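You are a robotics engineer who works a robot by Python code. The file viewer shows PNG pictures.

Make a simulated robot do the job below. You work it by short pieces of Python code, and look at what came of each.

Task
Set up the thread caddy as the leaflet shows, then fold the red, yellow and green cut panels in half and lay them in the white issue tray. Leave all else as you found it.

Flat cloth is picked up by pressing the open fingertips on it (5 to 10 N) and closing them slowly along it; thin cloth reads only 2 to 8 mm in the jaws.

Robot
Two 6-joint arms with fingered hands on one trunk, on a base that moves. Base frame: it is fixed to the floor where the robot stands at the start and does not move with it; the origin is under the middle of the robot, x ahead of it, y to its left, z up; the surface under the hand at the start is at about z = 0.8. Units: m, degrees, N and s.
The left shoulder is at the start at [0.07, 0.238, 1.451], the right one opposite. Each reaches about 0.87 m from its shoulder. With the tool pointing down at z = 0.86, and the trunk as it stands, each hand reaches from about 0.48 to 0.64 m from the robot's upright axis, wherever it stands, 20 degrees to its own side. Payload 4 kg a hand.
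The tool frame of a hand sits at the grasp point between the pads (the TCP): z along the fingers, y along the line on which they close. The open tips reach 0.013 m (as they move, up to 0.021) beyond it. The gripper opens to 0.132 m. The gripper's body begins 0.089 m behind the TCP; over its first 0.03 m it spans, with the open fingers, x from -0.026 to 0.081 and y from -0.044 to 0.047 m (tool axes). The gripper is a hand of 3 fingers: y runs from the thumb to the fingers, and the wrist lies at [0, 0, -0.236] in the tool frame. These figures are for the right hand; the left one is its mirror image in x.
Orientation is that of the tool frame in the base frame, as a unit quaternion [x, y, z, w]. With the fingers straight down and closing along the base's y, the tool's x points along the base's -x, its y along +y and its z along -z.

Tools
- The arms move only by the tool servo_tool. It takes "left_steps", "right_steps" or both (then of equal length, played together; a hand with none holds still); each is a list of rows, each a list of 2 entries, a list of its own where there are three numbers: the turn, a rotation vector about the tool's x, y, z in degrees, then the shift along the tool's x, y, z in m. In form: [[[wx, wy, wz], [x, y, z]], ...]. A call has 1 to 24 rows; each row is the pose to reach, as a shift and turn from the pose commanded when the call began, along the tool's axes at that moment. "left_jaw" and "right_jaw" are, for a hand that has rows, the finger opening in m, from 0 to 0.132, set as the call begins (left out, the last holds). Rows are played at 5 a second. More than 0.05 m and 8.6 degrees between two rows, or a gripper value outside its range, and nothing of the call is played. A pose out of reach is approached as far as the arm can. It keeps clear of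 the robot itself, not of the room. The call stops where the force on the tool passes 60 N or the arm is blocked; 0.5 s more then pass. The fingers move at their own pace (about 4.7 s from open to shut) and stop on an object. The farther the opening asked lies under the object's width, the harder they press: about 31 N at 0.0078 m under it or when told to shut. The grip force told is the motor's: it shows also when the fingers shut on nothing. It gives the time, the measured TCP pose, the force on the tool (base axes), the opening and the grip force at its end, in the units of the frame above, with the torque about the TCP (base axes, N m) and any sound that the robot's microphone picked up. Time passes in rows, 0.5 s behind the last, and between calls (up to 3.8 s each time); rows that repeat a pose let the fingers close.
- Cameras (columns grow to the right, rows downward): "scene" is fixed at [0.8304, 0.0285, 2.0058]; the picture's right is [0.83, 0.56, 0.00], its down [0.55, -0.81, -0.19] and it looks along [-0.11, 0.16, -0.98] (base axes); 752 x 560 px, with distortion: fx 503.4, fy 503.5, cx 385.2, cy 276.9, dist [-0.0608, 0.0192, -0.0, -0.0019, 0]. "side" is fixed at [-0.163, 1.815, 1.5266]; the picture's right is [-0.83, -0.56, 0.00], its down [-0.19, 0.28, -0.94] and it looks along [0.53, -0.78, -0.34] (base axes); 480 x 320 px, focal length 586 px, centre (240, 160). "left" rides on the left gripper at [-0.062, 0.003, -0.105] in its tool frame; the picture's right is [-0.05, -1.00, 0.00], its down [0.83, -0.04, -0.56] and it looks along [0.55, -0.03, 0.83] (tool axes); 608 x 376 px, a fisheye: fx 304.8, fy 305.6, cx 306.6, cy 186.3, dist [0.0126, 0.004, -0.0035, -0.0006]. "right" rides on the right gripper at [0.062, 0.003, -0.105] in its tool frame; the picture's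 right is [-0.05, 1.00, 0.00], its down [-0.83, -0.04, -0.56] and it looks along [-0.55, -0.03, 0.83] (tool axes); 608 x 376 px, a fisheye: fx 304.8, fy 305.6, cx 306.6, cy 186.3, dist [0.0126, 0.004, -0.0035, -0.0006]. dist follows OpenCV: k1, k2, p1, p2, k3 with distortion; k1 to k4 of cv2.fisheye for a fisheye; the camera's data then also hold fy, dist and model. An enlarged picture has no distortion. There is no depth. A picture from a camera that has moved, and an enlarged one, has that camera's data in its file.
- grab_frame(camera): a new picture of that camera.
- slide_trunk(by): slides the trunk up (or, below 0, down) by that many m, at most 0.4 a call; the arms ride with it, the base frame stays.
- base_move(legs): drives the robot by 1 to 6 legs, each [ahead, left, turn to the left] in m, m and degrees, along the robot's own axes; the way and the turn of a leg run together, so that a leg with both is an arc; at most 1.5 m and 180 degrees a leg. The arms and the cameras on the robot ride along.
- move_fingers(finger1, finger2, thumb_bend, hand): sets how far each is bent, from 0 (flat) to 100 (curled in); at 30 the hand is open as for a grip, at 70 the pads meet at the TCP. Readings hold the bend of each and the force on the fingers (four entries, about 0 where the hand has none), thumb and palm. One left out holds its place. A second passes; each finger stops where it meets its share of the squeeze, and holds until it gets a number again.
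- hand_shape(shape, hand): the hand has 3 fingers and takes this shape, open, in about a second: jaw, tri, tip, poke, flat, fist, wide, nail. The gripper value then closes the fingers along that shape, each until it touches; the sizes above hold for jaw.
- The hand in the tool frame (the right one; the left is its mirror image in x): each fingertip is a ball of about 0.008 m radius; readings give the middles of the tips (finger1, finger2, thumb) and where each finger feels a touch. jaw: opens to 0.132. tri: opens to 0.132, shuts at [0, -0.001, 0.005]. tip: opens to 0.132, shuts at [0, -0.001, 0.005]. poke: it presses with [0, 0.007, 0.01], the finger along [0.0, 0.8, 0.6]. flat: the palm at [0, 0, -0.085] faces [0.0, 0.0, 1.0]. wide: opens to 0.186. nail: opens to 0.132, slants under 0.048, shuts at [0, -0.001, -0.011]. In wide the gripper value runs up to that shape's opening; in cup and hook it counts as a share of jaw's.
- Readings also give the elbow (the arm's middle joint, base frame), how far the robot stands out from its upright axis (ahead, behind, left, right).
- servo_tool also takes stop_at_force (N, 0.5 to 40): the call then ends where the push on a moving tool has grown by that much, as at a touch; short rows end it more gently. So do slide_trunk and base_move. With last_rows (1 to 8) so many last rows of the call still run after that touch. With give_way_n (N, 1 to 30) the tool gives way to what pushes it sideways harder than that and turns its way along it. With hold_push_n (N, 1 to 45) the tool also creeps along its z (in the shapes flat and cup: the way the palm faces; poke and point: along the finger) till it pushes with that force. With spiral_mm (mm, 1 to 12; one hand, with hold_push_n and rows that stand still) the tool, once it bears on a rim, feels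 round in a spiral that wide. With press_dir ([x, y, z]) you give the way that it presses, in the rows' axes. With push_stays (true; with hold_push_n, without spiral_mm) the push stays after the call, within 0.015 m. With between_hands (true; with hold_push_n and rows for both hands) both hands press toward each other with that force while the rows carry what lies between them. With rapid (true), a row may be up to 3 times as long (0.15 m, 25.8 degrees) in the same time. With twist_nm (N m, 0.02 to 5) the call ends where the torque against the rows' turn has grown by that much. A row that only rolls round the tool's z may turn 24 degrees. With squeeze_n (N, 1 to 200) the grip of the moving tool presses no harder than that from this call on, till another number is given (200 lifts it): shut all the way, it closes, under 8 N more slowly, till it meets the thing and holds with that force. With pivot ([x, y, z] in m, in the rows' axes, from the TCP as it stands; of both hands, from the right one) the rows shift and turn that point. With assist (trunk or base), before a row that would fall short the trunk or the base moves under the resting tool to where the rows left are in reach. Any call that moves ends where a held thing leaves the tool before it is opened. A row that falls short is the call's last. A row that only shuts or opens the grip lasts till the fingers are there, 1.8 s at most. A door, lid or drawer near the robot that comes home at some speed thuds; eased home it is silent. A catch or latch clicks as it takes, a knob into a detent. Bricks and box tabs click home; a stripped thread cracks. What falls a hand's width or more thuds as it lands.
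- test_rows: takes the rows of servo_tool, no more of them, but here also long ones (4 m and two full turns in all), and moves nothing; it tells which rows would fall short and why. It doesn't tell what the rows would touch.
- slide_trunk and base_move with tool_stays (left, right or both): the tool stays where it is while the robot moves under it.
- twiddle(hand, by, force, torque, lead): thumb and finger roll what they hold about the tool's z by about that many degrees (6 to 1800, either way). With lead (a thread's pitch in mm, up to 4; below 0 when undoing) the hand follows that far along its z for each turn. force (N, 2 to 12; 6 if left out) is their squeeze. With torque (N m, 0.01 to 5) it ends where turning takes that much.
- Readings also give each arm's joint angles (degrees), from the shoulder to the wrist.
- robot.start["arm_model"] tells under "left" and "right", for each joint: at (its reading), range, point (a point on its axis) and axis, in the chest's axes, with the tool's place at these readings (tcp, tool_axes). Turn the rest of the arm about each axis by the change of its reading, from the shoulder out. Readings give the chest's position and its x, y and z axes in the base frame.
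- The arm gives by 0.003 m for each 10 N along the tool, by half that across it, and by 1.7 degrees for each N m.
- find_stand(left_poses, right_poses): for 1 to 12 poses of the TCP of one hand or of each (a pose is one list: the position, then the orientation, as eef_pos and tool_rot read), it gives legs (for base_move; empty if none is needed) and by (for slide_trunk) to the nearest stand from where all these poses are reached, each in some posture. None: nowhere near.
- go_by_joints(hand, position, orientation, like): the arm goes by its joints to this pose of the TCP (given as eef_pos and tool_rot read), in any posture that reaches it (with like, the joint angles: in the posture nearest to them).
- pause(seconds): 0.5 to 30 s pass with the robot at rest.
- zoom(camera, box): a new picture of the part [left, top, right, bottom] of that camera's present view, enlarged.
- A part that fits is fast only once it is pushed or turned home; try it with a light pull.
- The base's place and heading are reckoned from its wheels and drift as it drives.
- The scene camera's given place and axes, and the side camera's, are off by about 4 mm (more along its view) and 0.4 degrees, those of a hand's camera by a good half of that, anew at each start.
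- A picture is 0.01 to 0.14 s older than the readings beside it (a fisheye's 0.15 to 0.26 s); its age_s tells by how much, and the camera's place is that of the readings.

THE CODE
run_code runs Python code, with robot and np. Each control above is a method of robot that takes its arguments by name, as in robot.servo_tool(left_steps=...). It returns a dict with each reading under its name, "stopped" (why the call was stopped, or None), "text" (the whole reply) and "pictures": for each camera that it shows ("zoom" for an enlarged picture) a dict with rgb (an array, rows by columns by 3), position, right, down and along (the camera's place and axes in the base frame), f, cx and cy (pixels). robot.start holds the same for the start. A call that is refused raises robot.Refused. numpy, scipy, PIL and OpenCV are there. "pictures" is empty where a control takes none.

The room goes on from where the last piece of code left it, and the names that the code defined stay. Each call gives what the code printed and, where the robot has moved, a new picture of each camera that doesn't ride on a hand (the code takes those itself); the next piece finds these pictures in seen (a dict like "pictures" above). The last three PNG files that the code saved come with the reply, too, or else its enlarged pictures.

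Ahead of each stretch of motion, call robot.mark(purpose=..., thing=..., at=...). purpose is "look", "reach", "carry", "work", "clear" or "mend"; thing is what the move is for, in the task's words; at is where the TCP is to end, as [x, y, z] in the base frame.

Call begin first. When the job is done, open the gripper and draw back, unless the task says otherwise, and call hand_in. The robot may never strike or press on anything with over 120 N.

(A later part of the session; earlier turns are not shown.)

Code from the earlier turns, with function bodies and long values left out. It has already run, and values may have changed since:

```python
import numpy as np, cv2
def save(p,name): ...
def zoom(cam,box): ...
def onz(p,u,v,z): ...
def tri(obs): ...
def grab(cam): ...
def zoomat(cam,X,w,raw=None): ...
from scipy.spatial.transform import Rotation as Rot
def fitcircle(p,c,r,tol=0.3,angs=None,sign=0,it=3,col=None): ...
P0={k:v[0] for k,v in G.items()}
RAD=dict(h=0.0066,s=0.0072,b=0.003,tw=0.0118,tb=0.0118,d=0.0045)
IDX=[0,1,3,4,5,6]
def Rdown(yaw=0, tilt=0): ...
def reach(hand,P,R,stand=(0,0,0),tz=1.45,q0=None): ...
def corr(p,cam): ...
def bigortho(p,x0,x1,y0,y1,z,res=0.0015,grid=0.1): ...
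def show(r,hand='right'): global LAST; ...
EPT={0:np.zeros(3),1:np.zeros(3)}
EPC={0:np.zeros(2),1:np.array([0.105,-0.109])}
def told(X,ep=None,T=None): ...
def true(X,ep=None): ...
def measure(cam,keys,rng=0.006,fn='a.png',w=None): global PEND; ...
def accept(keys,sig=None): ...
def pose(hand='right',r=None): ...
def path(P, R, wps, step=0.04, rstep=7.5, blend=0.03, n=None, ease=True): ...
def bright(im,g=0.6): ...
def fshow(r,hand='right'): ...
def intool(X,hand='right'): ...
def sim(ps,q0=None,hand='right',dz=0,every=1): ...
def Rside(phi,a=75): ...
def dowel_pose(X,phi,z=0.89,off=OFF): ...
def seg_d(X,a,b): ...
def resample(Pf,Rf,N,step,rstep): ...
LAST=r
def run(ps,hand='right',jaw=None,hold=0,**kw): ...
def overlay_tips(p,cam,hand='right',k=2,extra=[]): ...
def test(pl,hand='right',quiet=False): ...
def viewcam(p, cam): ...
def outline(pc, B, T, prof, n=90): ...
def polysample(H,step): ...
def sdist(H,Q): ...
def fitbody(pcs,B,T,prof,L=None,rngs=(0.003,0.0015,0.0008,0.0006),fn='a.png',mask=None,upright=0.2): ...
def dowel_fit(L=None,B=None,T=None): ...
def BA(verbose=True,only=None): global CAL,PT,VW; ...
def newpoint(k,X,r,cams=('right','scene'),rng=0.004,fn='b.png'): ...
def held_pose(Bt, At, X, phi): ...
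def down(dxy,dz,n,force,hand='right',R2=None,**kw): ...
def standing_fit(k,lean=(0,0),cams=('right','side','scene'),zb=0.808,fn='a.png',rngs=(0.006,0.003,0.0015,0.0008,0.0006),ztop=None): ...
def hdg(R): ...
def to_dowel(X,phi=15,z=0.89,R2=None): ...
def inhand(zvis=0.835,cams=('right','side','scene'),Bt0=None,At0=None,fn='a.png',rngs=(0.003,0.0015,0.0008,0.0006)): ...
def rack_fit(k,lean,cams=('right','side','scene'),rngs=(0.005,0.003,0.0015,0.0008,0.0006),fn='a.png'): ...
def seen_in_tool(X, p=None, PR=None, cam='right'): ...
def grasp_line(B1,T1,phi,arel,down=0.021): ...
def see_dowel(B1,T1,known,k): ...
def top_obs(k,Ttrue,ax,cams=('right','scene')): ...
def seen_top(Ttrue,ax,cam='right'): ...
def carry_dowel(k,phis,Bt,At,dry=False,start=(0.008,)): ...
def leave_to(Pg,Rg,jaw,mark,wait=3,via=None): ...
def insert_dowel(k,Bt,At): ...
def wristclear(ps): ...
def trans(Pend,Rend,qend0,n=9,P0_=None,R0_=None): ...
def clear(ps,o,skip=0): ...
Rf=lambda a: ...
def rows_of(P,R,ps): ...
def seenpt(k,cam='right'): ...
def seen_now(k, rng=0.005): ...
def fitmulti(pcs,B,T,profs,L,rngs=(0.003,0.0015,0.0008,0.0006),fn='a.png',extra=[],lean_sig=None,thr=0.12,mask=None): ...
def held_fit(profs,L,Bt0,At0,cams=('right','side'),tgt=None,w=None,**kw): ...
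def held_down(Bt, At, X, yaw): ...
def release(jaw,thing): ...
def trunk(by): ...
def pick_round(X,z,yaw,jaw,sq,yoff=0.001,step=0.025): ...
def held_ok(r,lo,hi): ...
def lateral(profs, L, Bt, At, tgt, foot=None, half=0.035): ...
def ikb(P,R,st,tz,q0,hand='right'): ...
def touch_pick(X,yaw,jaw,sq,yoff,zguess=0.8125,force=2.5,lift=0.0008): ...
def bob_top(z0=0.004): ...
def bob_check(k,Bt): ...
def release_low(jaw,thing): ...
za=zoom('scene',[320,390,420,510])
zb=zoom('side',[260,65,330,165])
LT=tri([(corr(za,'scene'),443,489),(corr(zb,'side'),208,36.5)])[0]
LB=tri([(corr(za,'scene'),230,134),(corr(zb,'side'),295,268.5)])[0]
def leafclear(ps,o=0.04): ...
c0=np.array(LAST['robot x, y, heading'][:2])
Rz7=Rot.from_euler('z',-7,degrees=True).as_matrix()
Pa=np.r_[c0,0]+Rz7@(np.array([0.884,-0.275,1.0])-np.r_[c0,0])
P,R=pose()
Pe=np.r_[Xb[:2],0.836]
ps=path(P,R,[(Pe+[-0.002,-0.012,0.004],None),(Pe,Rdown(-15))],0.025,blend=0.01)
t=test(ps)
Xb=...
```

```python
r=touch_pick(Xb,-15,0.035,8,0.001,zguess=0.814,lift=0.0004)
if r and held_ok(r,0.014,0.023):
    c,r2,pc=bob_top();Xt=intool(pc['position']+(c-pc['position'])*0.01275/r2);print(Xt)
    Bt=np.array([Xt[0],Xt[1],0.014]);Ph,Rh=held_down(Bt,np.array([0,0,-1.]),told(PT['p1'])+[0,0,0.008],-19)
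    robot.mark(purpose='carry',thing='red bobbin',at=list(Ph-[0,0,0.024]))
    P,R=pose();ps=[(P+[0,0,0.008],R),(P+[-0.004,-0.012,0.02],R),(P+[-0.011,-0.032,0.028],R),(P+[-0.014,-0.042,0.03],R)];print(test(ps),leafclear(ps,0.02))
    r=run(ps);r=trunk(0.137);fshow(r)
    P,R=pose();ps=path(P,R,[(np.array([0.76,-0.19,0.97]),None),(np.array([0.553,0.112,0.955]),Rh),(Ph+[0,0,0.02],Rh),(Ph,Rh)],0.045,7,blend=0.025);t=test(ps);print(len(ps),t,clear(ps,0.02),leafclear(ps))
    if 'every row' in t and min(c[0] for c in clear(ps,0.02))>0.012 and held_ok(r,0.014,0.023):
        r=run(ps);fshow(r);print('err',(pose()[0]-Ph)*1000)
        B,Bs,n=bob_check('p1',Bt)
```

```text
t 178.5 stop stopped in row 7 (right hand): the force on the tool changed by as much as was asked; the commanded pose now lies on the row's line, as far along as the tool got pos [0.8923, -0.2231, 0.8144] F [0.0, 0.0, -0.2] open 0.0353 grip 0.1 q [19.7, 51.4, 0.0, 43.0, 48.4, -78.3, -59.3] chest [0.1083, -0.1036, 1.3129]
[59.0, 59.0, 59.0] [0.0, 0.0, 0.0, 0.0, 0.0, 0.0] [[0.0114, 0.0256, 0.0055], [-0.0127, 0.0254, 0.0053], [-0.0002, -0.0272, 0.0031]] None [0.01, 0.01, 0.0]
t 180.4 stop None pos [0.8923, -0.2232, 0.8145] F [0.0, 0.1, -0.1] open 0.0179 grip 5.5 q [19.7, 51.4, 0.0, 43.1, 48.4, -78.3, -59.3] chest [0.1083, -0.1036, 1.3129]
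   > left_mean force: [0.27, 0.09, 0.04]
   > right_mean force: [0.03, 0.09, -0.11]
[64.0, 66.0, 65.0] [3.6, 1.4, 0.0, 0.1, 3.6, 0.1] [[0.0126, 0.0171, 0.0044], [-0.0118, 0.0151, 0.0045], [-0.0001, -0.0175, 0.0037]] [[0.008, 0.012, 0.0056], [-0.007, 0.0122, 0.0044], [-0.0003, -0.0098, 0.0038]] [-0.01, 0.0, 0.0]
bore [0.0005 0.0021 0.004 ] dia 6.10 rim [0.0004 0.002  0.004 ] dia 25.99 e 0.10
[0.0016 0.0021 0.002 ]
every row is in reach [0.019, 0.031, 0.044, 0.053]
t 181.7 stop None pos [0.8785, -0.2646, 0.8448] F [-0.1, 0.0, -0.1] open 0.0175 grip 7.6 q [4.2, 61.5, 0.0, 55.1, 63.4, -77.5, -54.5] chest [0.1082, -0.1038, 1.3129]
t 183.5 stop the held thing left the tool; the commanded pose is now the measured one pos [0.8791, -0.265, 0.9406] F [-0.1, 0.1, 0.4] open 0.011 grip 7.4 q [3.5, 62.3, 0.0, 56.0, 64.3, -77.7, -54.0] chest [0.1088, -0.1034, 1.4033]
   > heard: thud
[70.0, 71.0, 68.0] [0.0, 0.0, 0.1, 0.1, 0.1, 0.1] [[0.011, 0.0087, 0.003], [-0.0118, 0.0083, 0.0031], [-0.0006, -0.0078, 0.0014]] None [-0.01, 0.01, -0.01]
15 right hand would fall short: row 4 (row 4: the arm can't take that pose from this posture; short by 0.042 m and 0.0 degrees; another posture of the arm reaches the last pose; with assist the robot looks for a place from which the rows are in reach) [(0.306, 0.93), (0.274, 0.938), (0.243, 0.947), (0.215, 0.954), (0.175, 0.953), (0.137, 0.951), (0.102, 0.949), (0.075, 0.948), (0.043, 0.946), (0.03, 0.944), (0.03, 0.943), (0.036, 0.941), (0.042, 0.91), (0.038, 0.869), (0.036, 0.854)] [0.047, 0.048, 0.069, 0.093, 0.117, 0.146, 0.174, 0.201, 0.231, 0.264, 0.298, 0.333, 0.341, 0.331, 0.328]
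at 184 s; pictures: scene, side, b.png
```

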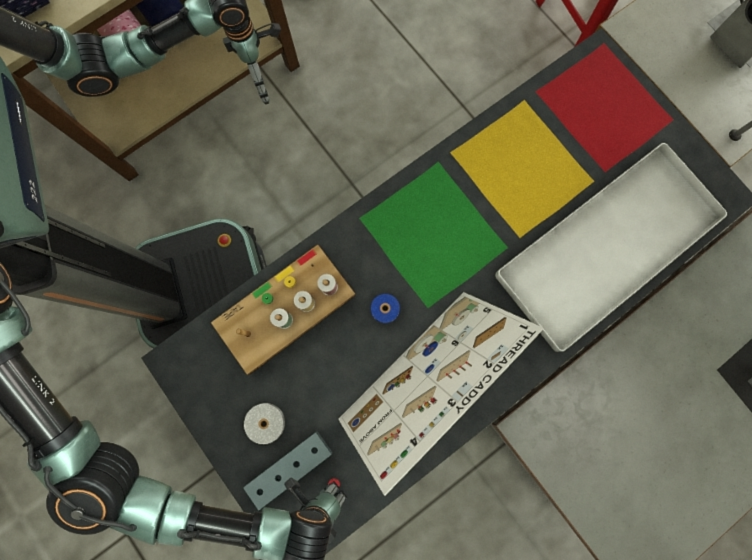

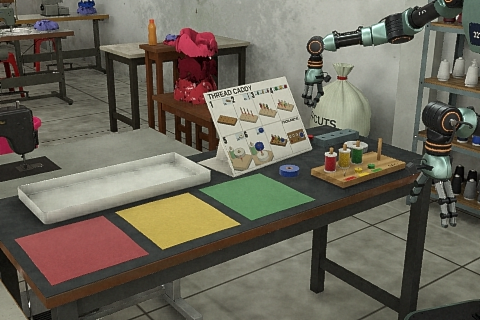

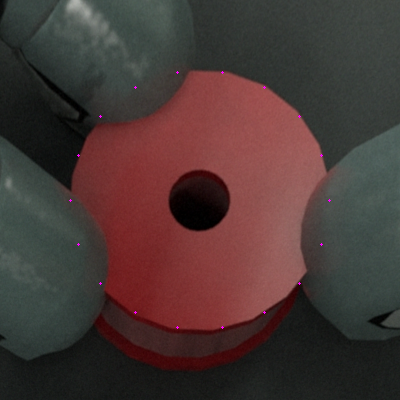

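```python
raw=grab('right');save(cv2.resize(bright(raw['rgb'],0.8),None,fx=2,fy=2),'a.png')
p=zoom('scene',[305,460,365,505]);save(p,'b.png');Xs=onz(corr(p,'scene'),376,280,0.811);print(Xs)
save(bright(zoomat('right',told(Xs),120)['rgb'],0.8),'c.png')
```

```text
[ 0.8838 -0.2466  0.811 ]
at 184 s; pictures: a.png, b.png, c.png
```

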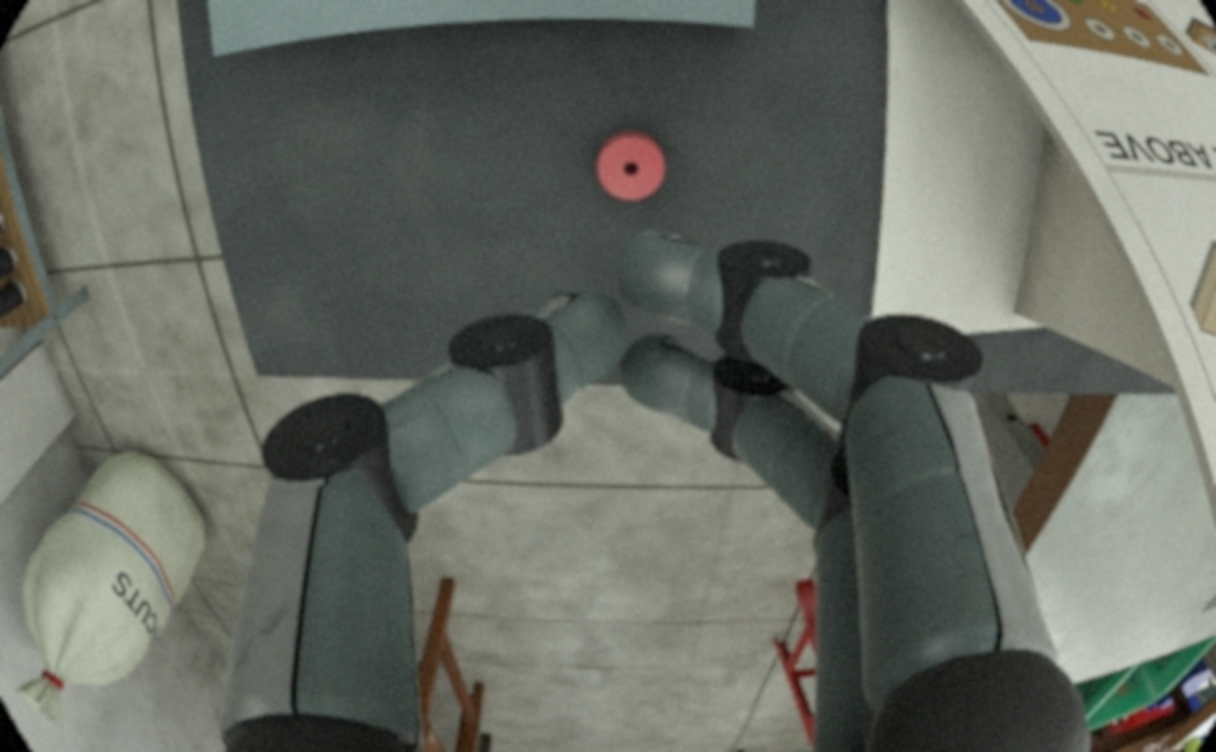

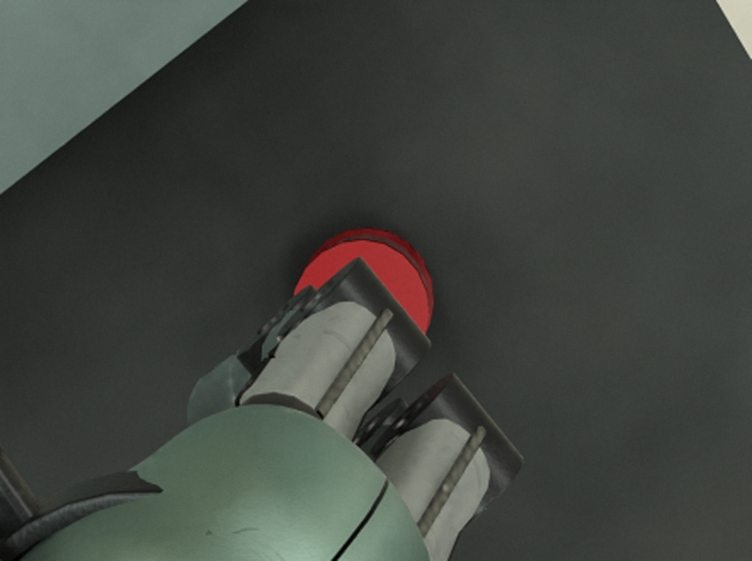

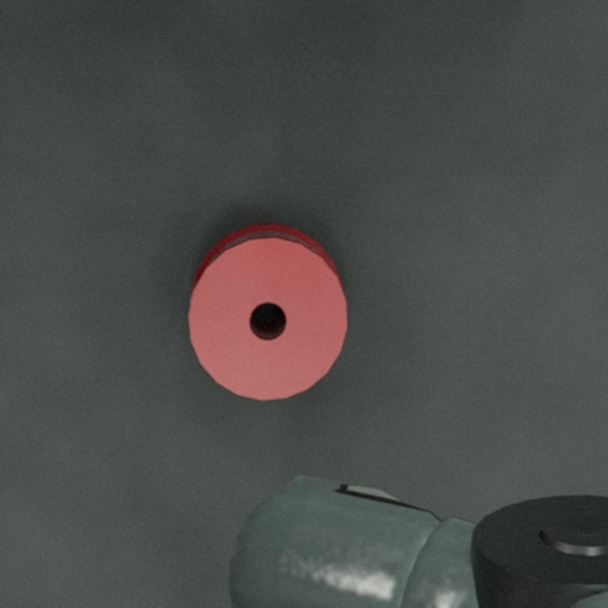

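```python
OLD_br=PT['br'].copy();PT['br2']=P0['br2']=true(np.array([0.879,-0.257,0.8108]));RAD['br2']=0.003
measure('right','br2',0.012,fn='b.png');Xb=seenpt('br2');print(Xb);PT['br2']=true(Xb)
robot.mark(purpose='mend',thing='red bobbin',at=[Xb[0],Xb[1],0.814])
r=trunk(-0.088);P,R=pose();Pe=np.r_[Xb[:2],0.833]
r=run(path(P,R,[(Pe,Rdown(-15))],n=5),jaw=0.036)
measure('right','br2',0.005,fn='b.png');Xb=seenpt('br2');print(intool(Xb))
P,R=pose();Rg=Rdown(-15);T=np.r_[Xb[:2],0.814]-Rg[:,1]*0.0015
r=run([(np.r_[T[:2],z],Rg) for z in np.linspace(P[2],0.808,8)[1:]],stop_at_force=3);fshow(r)
P,R=pose();dz=max(0,(4-r['right_wrist_force'][2]))/3000
r=run([(P-[0,0,dz],R)],jaw=0,squeeze_n=8,hold=5);fshow(r)
c,r2,pc=bob_top();Xt=intool(pc['position']+(c-pc['position'])*0.01275/r2);print(Xt)
```

```text
br2 at [ 0.8822 -0.2618  0.8108] d mm [ 3.2 -4.8] dia 6.01 e 0.02
[ 0.8822 -0.2618  0.8108]
t 185.5 stop None pos [0.878, -0.2653, 0.8542] F [0.0, 0.0, -0.1] open 0.0 grip 2.9 q [3.1, 62.7, 0.0, 56.6, 64.8, -77.8, -53.6] chest [0.108, -0.1041, 1.3147]
t 186.8 stop None pos [0.8824, -0.2619, 0.8321] F [0.0, 0.1, -0.1] open 0.0365 grip 0.0 q [9.0, 58.2, 0.0, 50.0, 59.2, -77.6, -58.0] chest [0.1083, -0.1037, 1.3147]
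br2 at [ 0.8826 -0.2609  0.8108] d mm [0.4 0.9] dia 5.89 e 0.01
[0.     0.0011 0.0213]
t 188.8 stop stopped in row 7 (right hand): the force on the tool changed by as much as was asked; the commanded pose now lies on the row's line, as far along as the tool got pos [0.8822, -0.2617, 0.8146] F [0.0, -0.1, -0.1] open 0.0369 grip 0.2 q [11.5, 55.8, 0.0, 46.0, 56.5, -76.1, -60.2] chest [0.1083, -0.1038, 1.3147]
[59.0, 59.0, 59.0] [0.0, 0.0, 0.0, 0.0, 0.0, 0.1] [[0.0117, 0.0255, 0.006], [-0.0128, 0.0263, 0.005], [0.0006, -0.0269, 0.0042]] None [0.02, 0.0, 0.01]
t 190.5 stop None pos [0.8827, -0.2628, 0.8138] F [0.4, 1.0, 2.6] open 0.0179 grip 8.1 q [12.0, 55.6, 0.0, 45.2, 56.3, -76.0, -60.7] chest [0.1078, -0.1036, 1.3147]
   > left_mean force: [0.36, 0.25, 0.04]
   > right_mean force: [0.29, 1.57, 3.14]
[64.0, 65.0, 65.0] [4.8, 3.4, 0.1, 0.0, 6.3, 0.1] [[0.0129, 0.0183, 0.0056], [-0.0119, 0.0164, 0.0042], [0.0004, -0.0173, 0.004]] [[0.0096, 0.0143, 0.0088], [-0.0066, 0.0116, 0.0045], [0.0006, -0.0086, 0.0034]] [0.07, -0.02, -0.01]
bore [0.    0.002 0.004] dia 6.10 rim [-0.      0.0019  0.004 ] dia 25.96 e 0.06
[0.0011 0.002  0.0021]
at 190 s; pictures: scene, side, b.png
```

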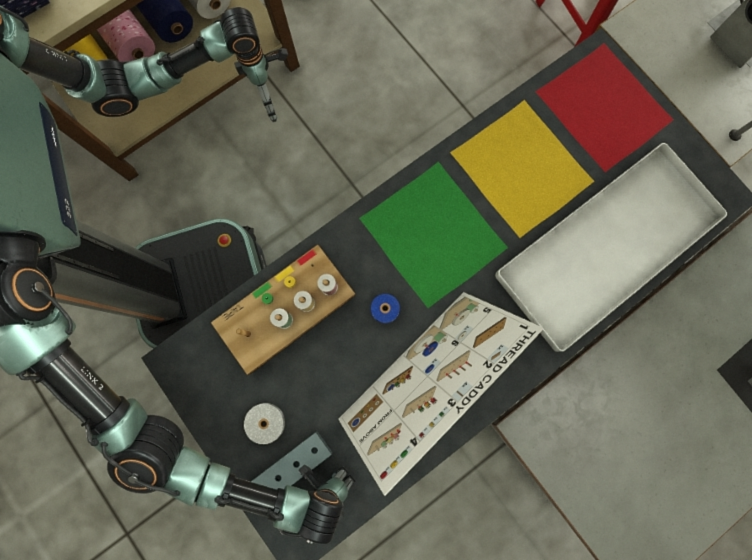

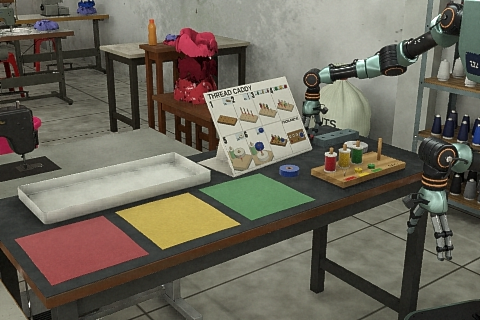

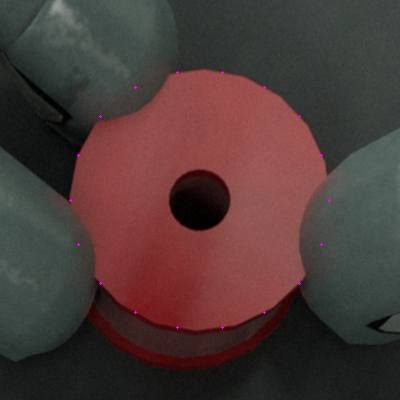

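```python
def bob_state():
    c,r2,pc=bob_top();P,R=pose();return intool(c),r2*2000
s0=bob_state()
P,R=pose();r=run([(P+[0,0,0.006],R),(P+[0,0,0.014],R)]);fshow(r);s1=bob_state()
r=robot.pause(seconds=1.5);show(r);fshow(r);s2=bob_state()
for tz in(1.45,1.48):
    st=LAST['robot x, y, heading'];st=(LAST['chest position'][0]-0.002,LAST['chest position'][1],st[2]);q=np.array(LAST['right_joint angles'])
    for X in np.linspace([0.882,-0.262,0.965],[0.553,0.112,0.955],8):
        q,e,m=reach('right',X,Rdown(-17),st,tz,q);print(tz,X,np.round(q[IDX]),e<1e-3)
```

```text
bore [0.    0.002 0.004] dia 6.09 rim [-0.      0.0019  0.004 ] dia 25.92 e 0.07
t 191.3 stop None pos [0.882, -0.2621, 0.8274] F [-0.1, -0.1, 0.0] open 0.0175 grip 7.8 q [9.5, 57.6, 0.0, 49.1, 58.5, -77.2, -58.4] chest [0.108, -0.1038, 1.3147]
[64.0, 66.0, 65.0] [3.4, 3.4, 0.1, 0.0, 6.8, 0.1] [[0.0119, 0.0172, 0.0049], [-0.0119, 0.0164, 0.0042], [0.0004, -0.0173, 0.004]] [[0.0064, 0.0131, 0.0053], [-0.0073, 0.0109, 0.0057], [0.0004, -0.0095, 0.004]] [0.01, -0.03, 0.0]
bore [-0.0002  0.0021  0.004 ] dia 6.08 rim [-0.0003  0.002   0.004 ] dia 25.87 e 0.08
t 192.8 stop None pos [0.8821, -0.2619, 0.827] F [-0.1, -0.1, -0.1] open 0.0175 grip 7.7 q [9.6, 57.5, 0.0, 49.0, 58.4, -77.2, -58.5] chest [0.1083, -0.1038, 1.3147]
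   > left_mean force: [0.31, 0.24, 0.08]
   > right_mean force: [0.0, -0.02, -0.06]
[64.0, 66.0, 65.0] [3.4, 3.4, 0.1, 0.1, 6.8, 0.2] [[0.0119, 0.0172, 0.0049], [-0.0119, 0.0164, 0.0042], [0.0004, -0.0173, 0.004]] [[0.007, 0.0128, 0.0051], [-0.0069, 0.0112, 0.0049], [-0.0003, -0.0088, 0.0035]] [0.02, -0.01, 0.01]
bore [-0.0002  0.0021  0.004 ] dia 6.08 rim [-0.0002  0.002   0.004 ] dia 25.81 e 0.07
1.45 [ 0.882 -0.262  0.965] [ 11.  57.  49.  57. -78. -57.] True
1.45 [ 0.835  -0.2086  0.9636] [ -1.  58.  68.  60. -78. -41.] True
1.45 [ 0.788  -0.1551  0.9621] [ -4.  54.  82.  55. -81. -29.] True
1.45 [ 0.741  -0.1017  0.9607] [ -3.  47.  91.  47. -88. -22.] True
1.45 [ 0.694  -0.0483  0.9593] [ -0.  36.  97.  36. -95. -18.] True
1.45 [0.647  0.0051 0.9579] [   2.   22.  100.   23. -102.  -18.] True
1.45 [0.6    0.0586 0.9564] [   5.    8.  101.    8. -105.  -21.] True
1.45 [0.553 0.112 0.955] [   7.   -5.   98.   -6. -105.  -23.] True
1.48 [ 0.882 -0.262  0.965] [ 16.  53.  41.  53. -75. -61.] True
1.48 [ 0.835  -0.2086  0.9636] [  3.  53.  63.  55. -77. -44.] True
1.48 [ 0.788  -0.1551  0.9621] [ -2.  50.  77.  51. -80. -32.] True
1.48 [ 0.741  -0.1017  0.9607] [ -2.  43.  86.  43. -85. -25.] True
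1.48 [ 0.694  -0.0483  0.9593] [ -0.  33.  92.  33. -92. -21.] True
1.48 [0.647  0.0051 0.9579] [  2.  20.  96.  21. -97. -20.] True
1.48 [0.6    0.0586 0.9564] [   4.    7.   96.    8. -100.  -21.] True
1.48 [0.553 0.112 0.955] [   6.   -5.   93.   -5. -100.  -22.] True
at 193 s; pictures: scene, side, b.png
```

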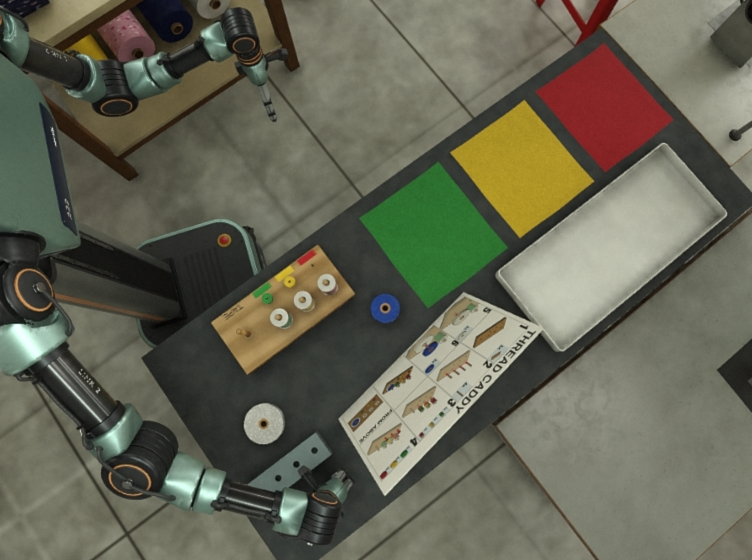

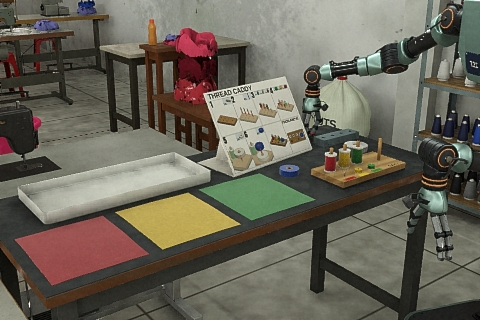

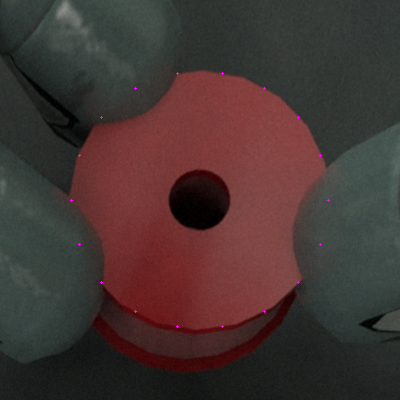

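```python
Bt=np.array([0.0008,0.002,0.014]);Ph,Rh=held_down(Bt,np.array([0,0,-1.]),told(PT['p1'])+[0,0,0.008],-19)
robot.mark(purpose='carry',thing='red bobbin',at=list(Ph-[0,0,0.024]))
r=robot.slide_trunk(by=0.135,stop_at_force=15);show(r);fshow(r)
if held_ok(r,0.014,0.023):
    bob_state()
    P,R=pose();ps=path(P,R,[(np.array([0.553,0.112,0.955]),Rh),(Ph+[0,0,0.02],Rh),(Ph,Rh)],0.038,7,blend=0.025);t=test(ps);print(len(ps),t,clear(ps,0.02),leafclear(ps))
    if 'every row' in t and min(c[0] for c in clear(ps,0.02))>0.012:
        r=run(ps);fshow(r);print('err',(pose()[0]-Ph)*1000)
        if held_ok(r,0.014,0.023): B,Bs,n=bob_check('p1',Bt)
```

```text
t 201.8 stop None pos [0.882, -0.262, 0.9613] F [-0.1, 0.0, 0.0] open 0.0171 grip 7.6 q [9.2, 57.7, 0.0, 49.4, 58.7, -77.2, -58.3] chest [0.1087, -0.1036, 1.4485]
[64.0, 65.0, 65.0] [3.0, 3.7, 0.0, 0.0, 6.3, 0.1] [[0.0124, 0.0176, 0.0049], [-0.0119, 0.0164, 0.0042], [0.0004, -0.0173, 0.004]] [[0.0074, 0.0139, 0.0051], [-0.0068, 0.0102, 0.0049], [-0.0002, -0.0089, 0.0043]] [0.0, -0.01, -0.01]
bore [-0.0001  0.0023  0.004 ] dia 6.10 rim [-0.0001  0.0022  0.004 ] dia 25.92 e 0.14
17 every row is in reach [(0.316, 0.946), (0.283, 0.946), (0.252, 0.945), (0.222, 0.945), (0.195, 0.944), (0.17, 0.944), (0.139, 0.943), (0.112, 0.943), (0.08, 0.942), (0.05, 0.942), (0.033, 0.941), (0.033, 0.941), (0.025, 0.941), (0.041, 0.935), (0.042, 0.902), (0.038, 0.866), (0.037, 0.854)] [0.04, 0.03, 0.036, 0.055, 0.083, 0.113, 0.135, 0.161, 0.189, 0.219, 0.25, 0.281, 0.313, 0.342, 0.339, 0.331, 0.329]
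t 206.3 stop None pos [0.5613, 0.1262, 0.8706] F [0.2, 0.4, -0.2] open 0.0171 grip 8.4 q [8.5, -4.0, 0.0, 81.6, -3.8, -89.8, -19.5] chest [0.107, -0.1021, 1.4485]
[64.0, 66.0, 65.0] [3.5, 3.4, 0.0, 0.0, 6.9, 0.0] [[0.0117, 0.0164, 0.0044], [-0.0119, 0.0164, 0.0042], [0.0004, -0.0173, 0.004]] [[0.0075, 0.013, 0.0054], [-0.0069, 0.0109, 0.0051], [-0.0002, -0.0095, 0.0043]] [-0.06, 0.03, -0.01]
err [1.0362 0.9641 1.8587]
bore [-0.0003  0.0022  0.004 ] dia 6.10 rim [-0.0002  0.0021  0.004 ] dia 26.02 e 0.13
top in tool [0.0012 0.0022 0.0014]
inliers 57 of 100; 
side: offset -1.29 mm along [-0.9191 -0.3939] height over tip 9.9 | hand(told) offset [ 0.7356  1.2808 11.4385]
at 206 s; pictures: scene, side, b.png, c.png, a.png
```

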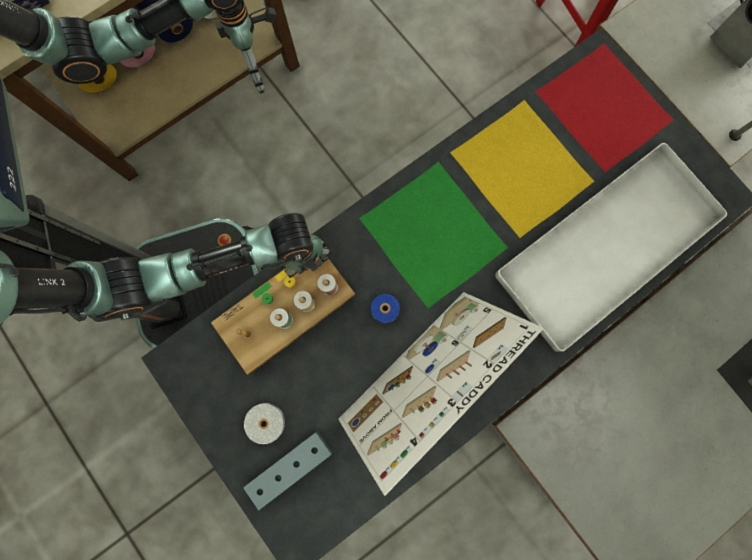

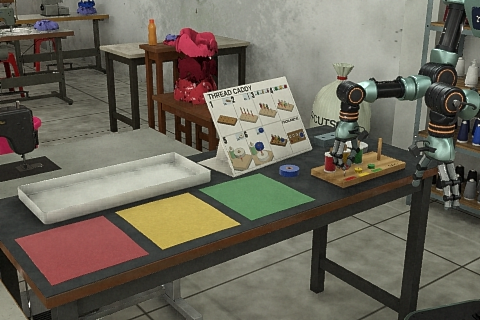

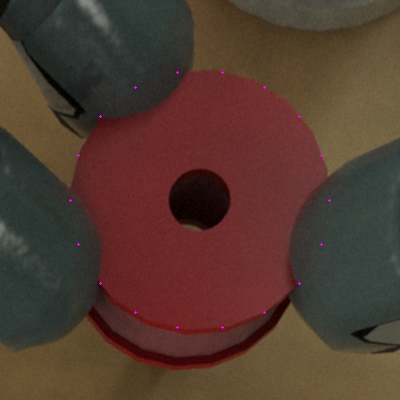

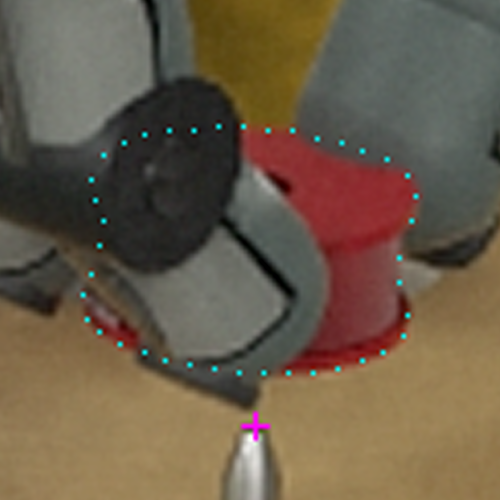

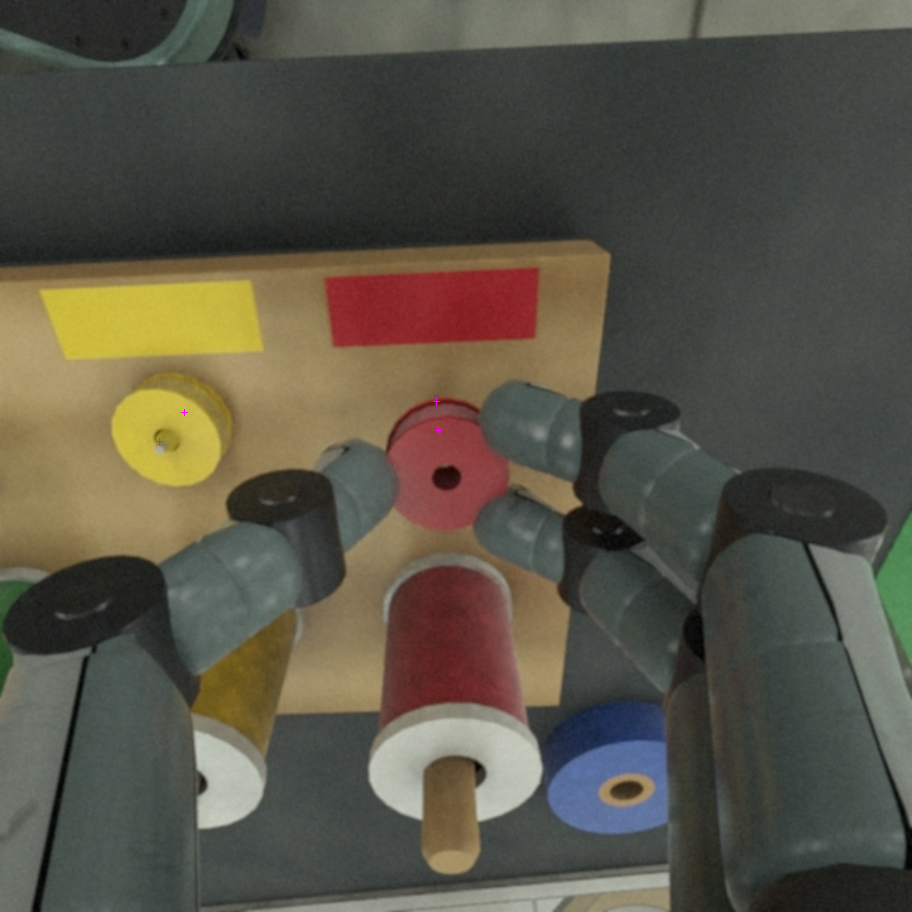

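```python
robot.mark(purpose='work',thing='red bobbin',at=list(pose()[0]-[0,0,0.026]))
r=down([-0.0006,-0.0012],0.031,8,2.5)
c,r2,pc=bob_top()
p=zoomat('scene',PT['tw'],100);pc=corr(p,'scene');print(fitcircle(pc,PT['tw'],0.0475,0.06));p=zoomat('scene',PT['tb'],100);pc=corr(p,'scene');print(fitcircle(pc,PT['tb'],0.034,0.08))
```

```text
t 208.6 stop stopped in row 8 (right hand): the force on the tool changed by as much as was asked; the commanded pose now lies on the row's line, as far along as the tool got pos [0.5604, 0.1253, 0.844] F [0.0, 0.2, 0.6] open 0.0171 grip 7.3 q [8.9, -3.7, 0.0, 76.3, -3.5, -84.9, -19.2] chest [0.1074, -0.1019, 1.4485]
[64.0, 66.0, 65.0] [4.2, 3.5, 0.0, 0.0, 7.2, 0.0] [[0.0117, 0.0164, 0.0044], [-0.0119, 0.0164, 0.0042], [0.0004, -0.0173, 0.004]] [[0.0085, 0.0122, 0.0066], [-0.0071, 0.0106, 0.005], [0.0005, -0.0088, 0.0037]] [0.0, -0.03, 0.01]
went [ -0.9  -0.9 -26.6]
bore [-0.0004  0.0022  0.004 ] dia 6.18 rim [-0.0004  0.0021  0.004 ] dia 25.99 e 0.08
(array([ 0.6748, -0.2302,  0.8198]), np.float64(0.04498261970686881), 4.906610278067672e-05)
(array([0.7568, 0.1456, 0.8197]), np.float64(0.03396817800993706), 6.813334082981029e-05)
at 209 s; pictures: scene, side, b.png
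```

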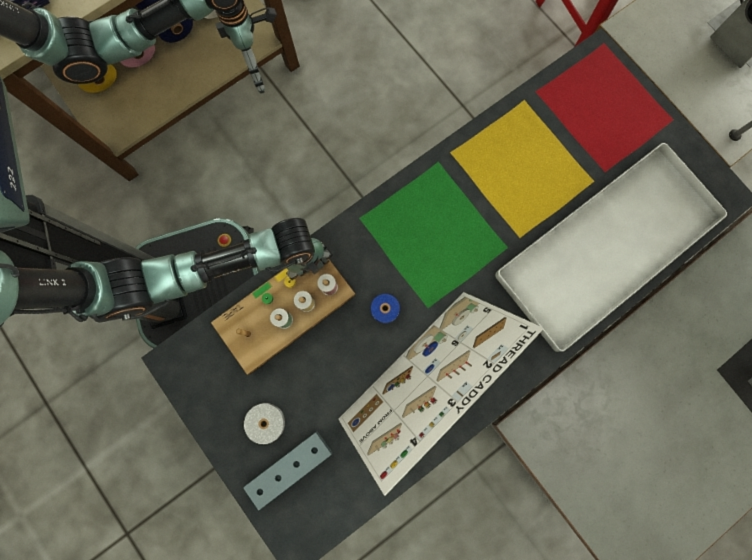

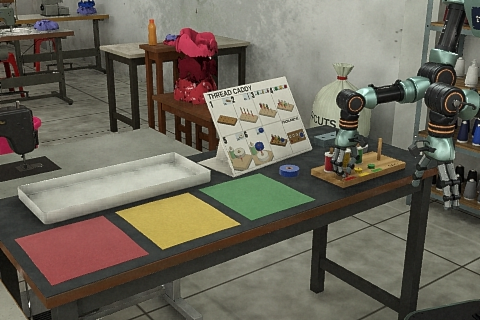

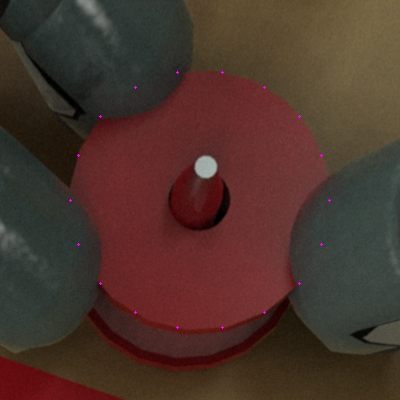

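```python
print({k:np.round(v,4) for k,v in PT.items()})
print(pose('right'))
```

```text
{'bg': array([ 0.4104, -0.2455,  0.8108]), 'br': array([ 0.893 , -0.213 ,  0.8108]), 'by': array([ 0.6249, -0.3213,  0.8108]), 'd1': array([ 0.8051, -0.2106,  0.9078]), 'd2': array([ 0.7887, -0.2581,  0.9078]), 'd3': array([ 0.7725, -0.3053,  0.9078]), 'd4': array([ 0.7563, -0.3526,  0.9078]), 'h1': array([0.6196, 0.1115, 0.8294]), 'h2': array([0.5986, 0.0499, 0.8294]), 'h3': array([ 0.5775, -0.0114,  0.8294]), 'h4': array([ 0.5264, -0.0837,  0.8294]), 'p1': array([0.5582, 0.1325, 0.8467]), 'p2': array([0.5371, 0.0711, 0.8467]), 'p3': array([0.5161, 0.0095, 0.8467]), 'sg': array([0.6364, 0.2336, 0.8599]), 'sr': array([ 0.8855, -0.3515,  0.8599]), 'sy': array([ 0.5001, -0.261 ,  0.8599]), 'tb': array([0.7569, 0.1456, 0.8197]), 'tw': array([ 0.6747, -0.2301,  0.8198]), 'q1': array([0.6317, 0.0535, 0.9613]), 'q2': array([ 0.7529, -0.3146,  0.9058]), 'e1': array([0.6194, 0.1111, 0.9098]), 'e2': array([0.5987, 0.0497, 0.9098]), 'e3': array([ 0.5779, -0.0107,  0.9098]), 'e4': array([ 0.526 , -0.0833,  0.9098]), 'br2': array([ 0.8837, -0.2537,  0.8108])}
(array([0.5604, 0.1253, 0.844 ]), array([[-0.9469,  0.3215,  0.001 ],
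       [ 0.3215,  0.9469,  0.0059],
       [ 0.001 ,  0.0059, -1.    ]]))
at 209 s; pictures: none, as the robot has not moved
```

```python
ps_=grab('scene');save(ps_['rgb'],'scene.png')
pd_=grab('side');save(pd_['rgb'],'side.png')
save(bigortho(corr(ps_,'scene'),0.3,1.45,-0.45,1.2,0.8,res=0.0015),'o.png')
```

```text
at 209 s; pictures: scene.png, side.png, o.png
```

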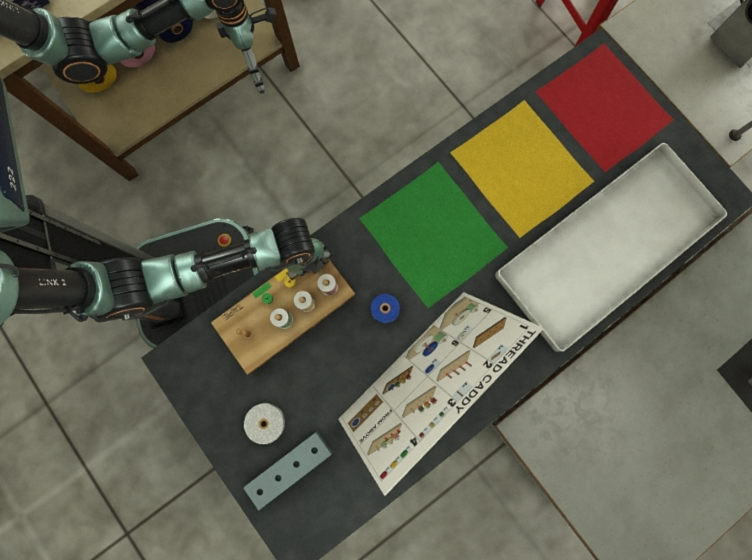

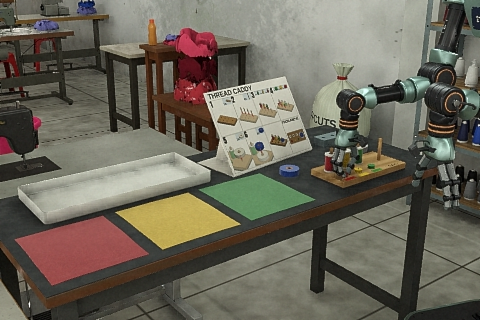

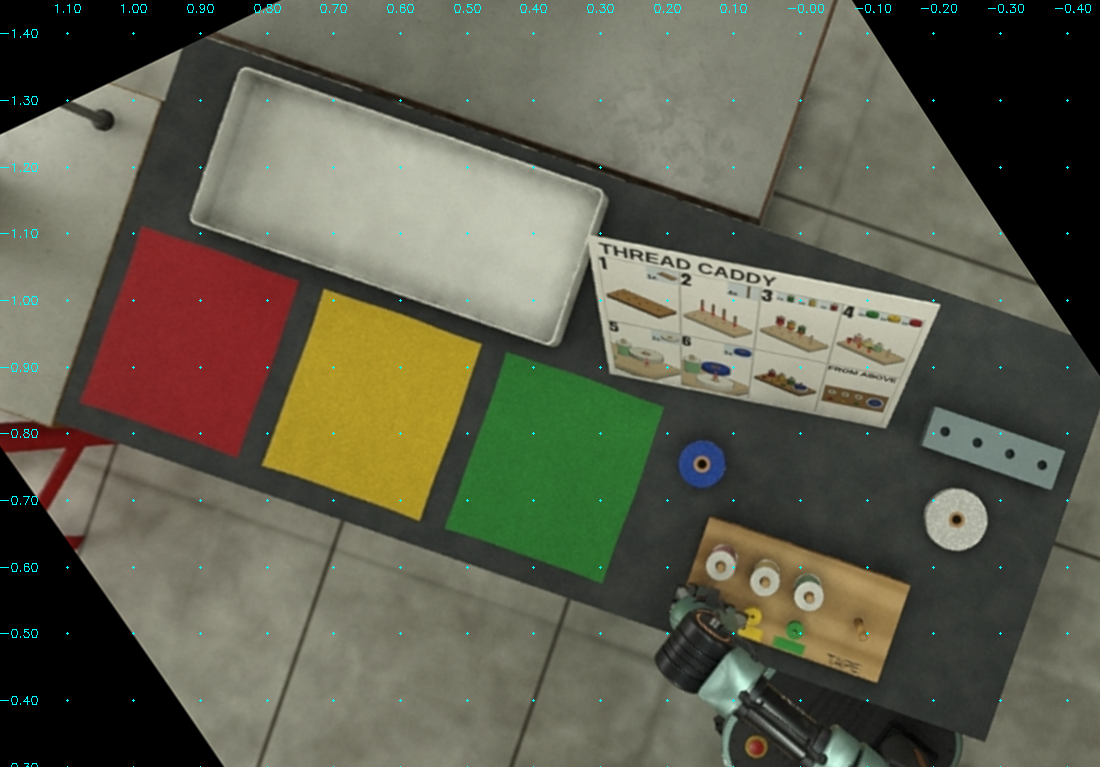

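```python
P,R=pose();TW=told(PT['tw']);H4=told(PT['e4']);TB=told(PT['tb'])
print(TW,H4,TB)
for yaw in (20,40,60):
    print('yaw',yaw)
    Rg=Rdown(yaw)
    ps=path(P,R,[(P+[-0.003,0,0.10],R),(np.r_[0.55,0.02,0.965],None),(np.r_[TW[:2]+[-0.02,0.03],0.93],Rg),(np.r_[TW[:2],0.87],Rg)],0.04)
    print(len(ps),test(ps[:24]));q=sim(ps,every=4)
    q2=sim([(np.r_[TW[:2],0.818],Rg),(np.r_[H4[:2],0.94],Rg),(np.r_[H4[:2],0.848],Rg)],q)
```

```text
[ 0.6734 -0.2363  0.8198] [ 0.5261 -0.0882  0.9098] [0.7591 0.1387 0.8197]
yaw 20
15 every row is in reach
0 [0.56  0.125 0.863] [  9.  -4.  80.  -4. -88. -19.] m 19 
4 [0.552 0.051 0.959] [  -2.    3.  109.    3. -107.  -27.] m 8 
8 [ 0.599 -0.087  0.948] [-20.  40. 115.  37. -90. -29.] m 25 
12 [ 0.659 -0.214  0.913] [-42.  70. 103.  60. -53. -44.] m 24 
14 [ 0.673 -0.236  0.87 ] [-35.  58.  92.  57. -57. -57.] m 31 
0 [ 0.673 -0.236  0.818] [-26.  46.  81.  50. -58. -66.] m 40 
1 [ 0.526 -0.088  0.94 ] [-27.  28. 124.  25. -94. -44.] m 20 
2 [ 0.526 -0.088  0.848] [-25.  18. 107.  16. -81. -54.] m 34 
yaw 40
15 every row is in reach
0 [0.56  0.125 0.863] [  9.  -4.  80.  -4. -88. -19.] m 19 
4 [0.552 0.052 0.959] [  -1.    3.  109.    3. -107.  -31.] m 8 
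8 [ 0.599 -0.086  0.949] [-20.  40. 115.  37. -90. -41.] m 25 
12 [ 0.659 -0.214  0.913] [-42.  70. 103.  61. -53. -63.] m 24 
14 [ 0.673 -0.236  0.87 ] [-35.  58.  92.  57. -57. -77.] m 31 
0 [ 0.673 -0.236  0.818] [-26.  46.  81.  50. -58. -86.] m 40 
1 [ 0.526 -0.088  0.94 ] [-27.  28. 124.  25. -94. -64.] m 20 
2 [ 0.526 -0.088  0.848] [-25.  18. 107.  16. -81. -74.] m 34 
yaw 60
16 every row is in reach
0 [0.56  0.125 0.864] [  9.  -4.  80.  -4. -88. -19.] m 19 
4 [0.553 0.057 0.958] [  -1.    2.  108.    2. -107.  -35.] m 8 
8 [ 0.59  -0.067  0.952] [-17.  33. 116.  32. -95. -51.] m 20 
12 [ 0.645 -0.187  0.932] [-41.  72. 109.  59. -57. -73.] m 25 
15 [ 0.673 -0.236  0.87 ] [-35.  58.  92.  57. -57. -97.] m 31 
0 [ 0.673 -0.236  0.818] [ -26.   46.   81.   50.  -58. -106.] m 40 
1 [ 0.526 -0.088  0.94 ] [-27.  28. 124.  25. -94. -84.] m 20 
2 [ 0.526 -0.088  0.848] [-25.  18. 107.  16. -81. -94.] m 34
at 209 s; pictures: scene, side
```

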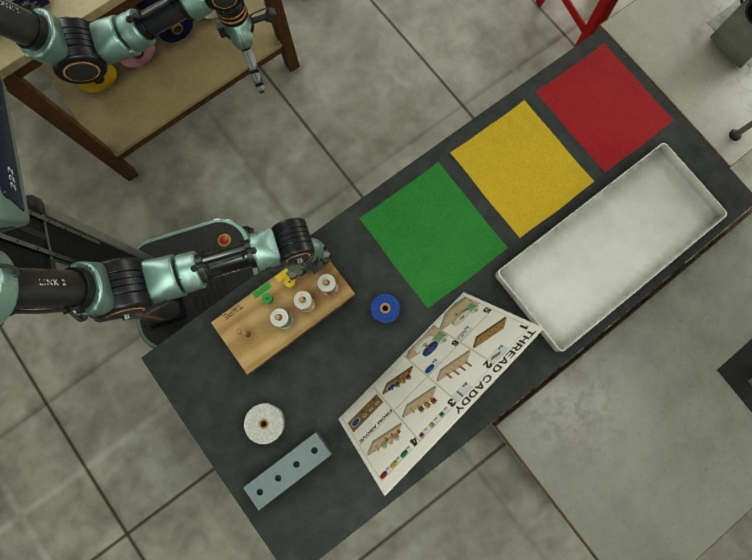

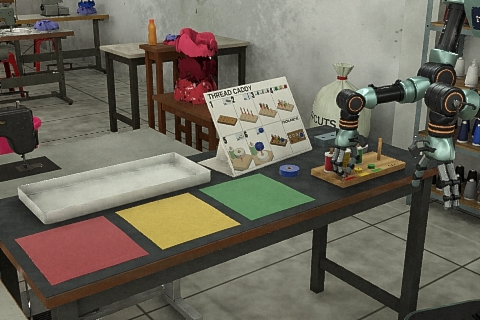

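```python
r=release_low(0.034,'red bobbin');fshow(r)
P,R=pose();Rg=Rdown(40)
ps=path(P,R,[(P+[-0.003,0,0.105],R),(np.r_[0.555,0.02,0.958],None),(np.r_[TW[:2]+[-0.012,0.016],0.945],Rg),(np.r_[TW[:2],0.875],Rg)],0.04)
print(len(ps),test(ps),clear(ps,[0.034+0.0056*i for i in range(15)]))
if r['right_opening']>0.028 and max(r['right_finger forces'])<1:
    robot.mark(purpose='reach',thing='white tape',at=[TW[0],TW[1],0.818])
    r=run(ps,jaw=0.115)
    raw=measure('right','tw',0.008,'a.png',w=260);save(raw['rgb'],'b.png')
```

```text
t 210.1 stop None pos [0.5606, 0.1257, 0.8452] F [0.0, 0.1, 0.0] open 0.0342 grip 0.1 q [9.0, -3.7, 0.0, 76.4, -3.6, -85.0, -19.2] chest [0.1071, -0.1021, 1.4485]
   > left_mean force: [0.04, 0.18, 0.08]
   > right_mean force: [-0.05, 0.02, -0.09]
[60.0, 60.0, 60.0] [0.0, 0.1, 0.0, 0.0, 0.1, 0.0] [[0.0124, 0.0254, 0.0044], [-0.012, 0.0249, 0.0055], [0.0001, -0.0258, 0.0039]] None [-0.01, 0.0, 0.0]
15 right hand would fall short: row 12 (row 12: the arm can't take that pose from this posture; short by 0.013 m and 2.0 degrees; another posture of the arm reaches the last pose; with assist the robot looks for a place from which the rows are in reach) [(0.037, 0.849), (0.046, 0.887), (0.044, 0.925), (0.036, 0.938), (0.031, 0.941), (0.031, 0.942), (0.03, 0.94), (0.028, 0.939), (0.034, 0.937), (0.053, 0.935), (0.067, 0.933), (0.096, 0.931), (0.12, 0.909), (0.128, 0.873), (0.129, 0.86)]
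t 214.0 stop None pos [0.6444, -0.1856, 0.9459] F [0.0, 0.0, -0.1] open 0.1148 grip 0.0 q [-52.4, 89.9, 0.0, 111.8, 64.0, -42.5, -39.3] chest [0.1079, -0.1038, 1.4481]
   > right hand out of reach, approached as far as the arm can: row 12 (row 12: the arm can't take that pose from this posture; short by 0.013 m and 2.0 degrees)
tw at [ 0.6745 -0.2362  0.8198] d mm [1.1 0.1] dia 23.85 e 0.04
at 214 s; pictures: scene, side, a.png, b.png
```

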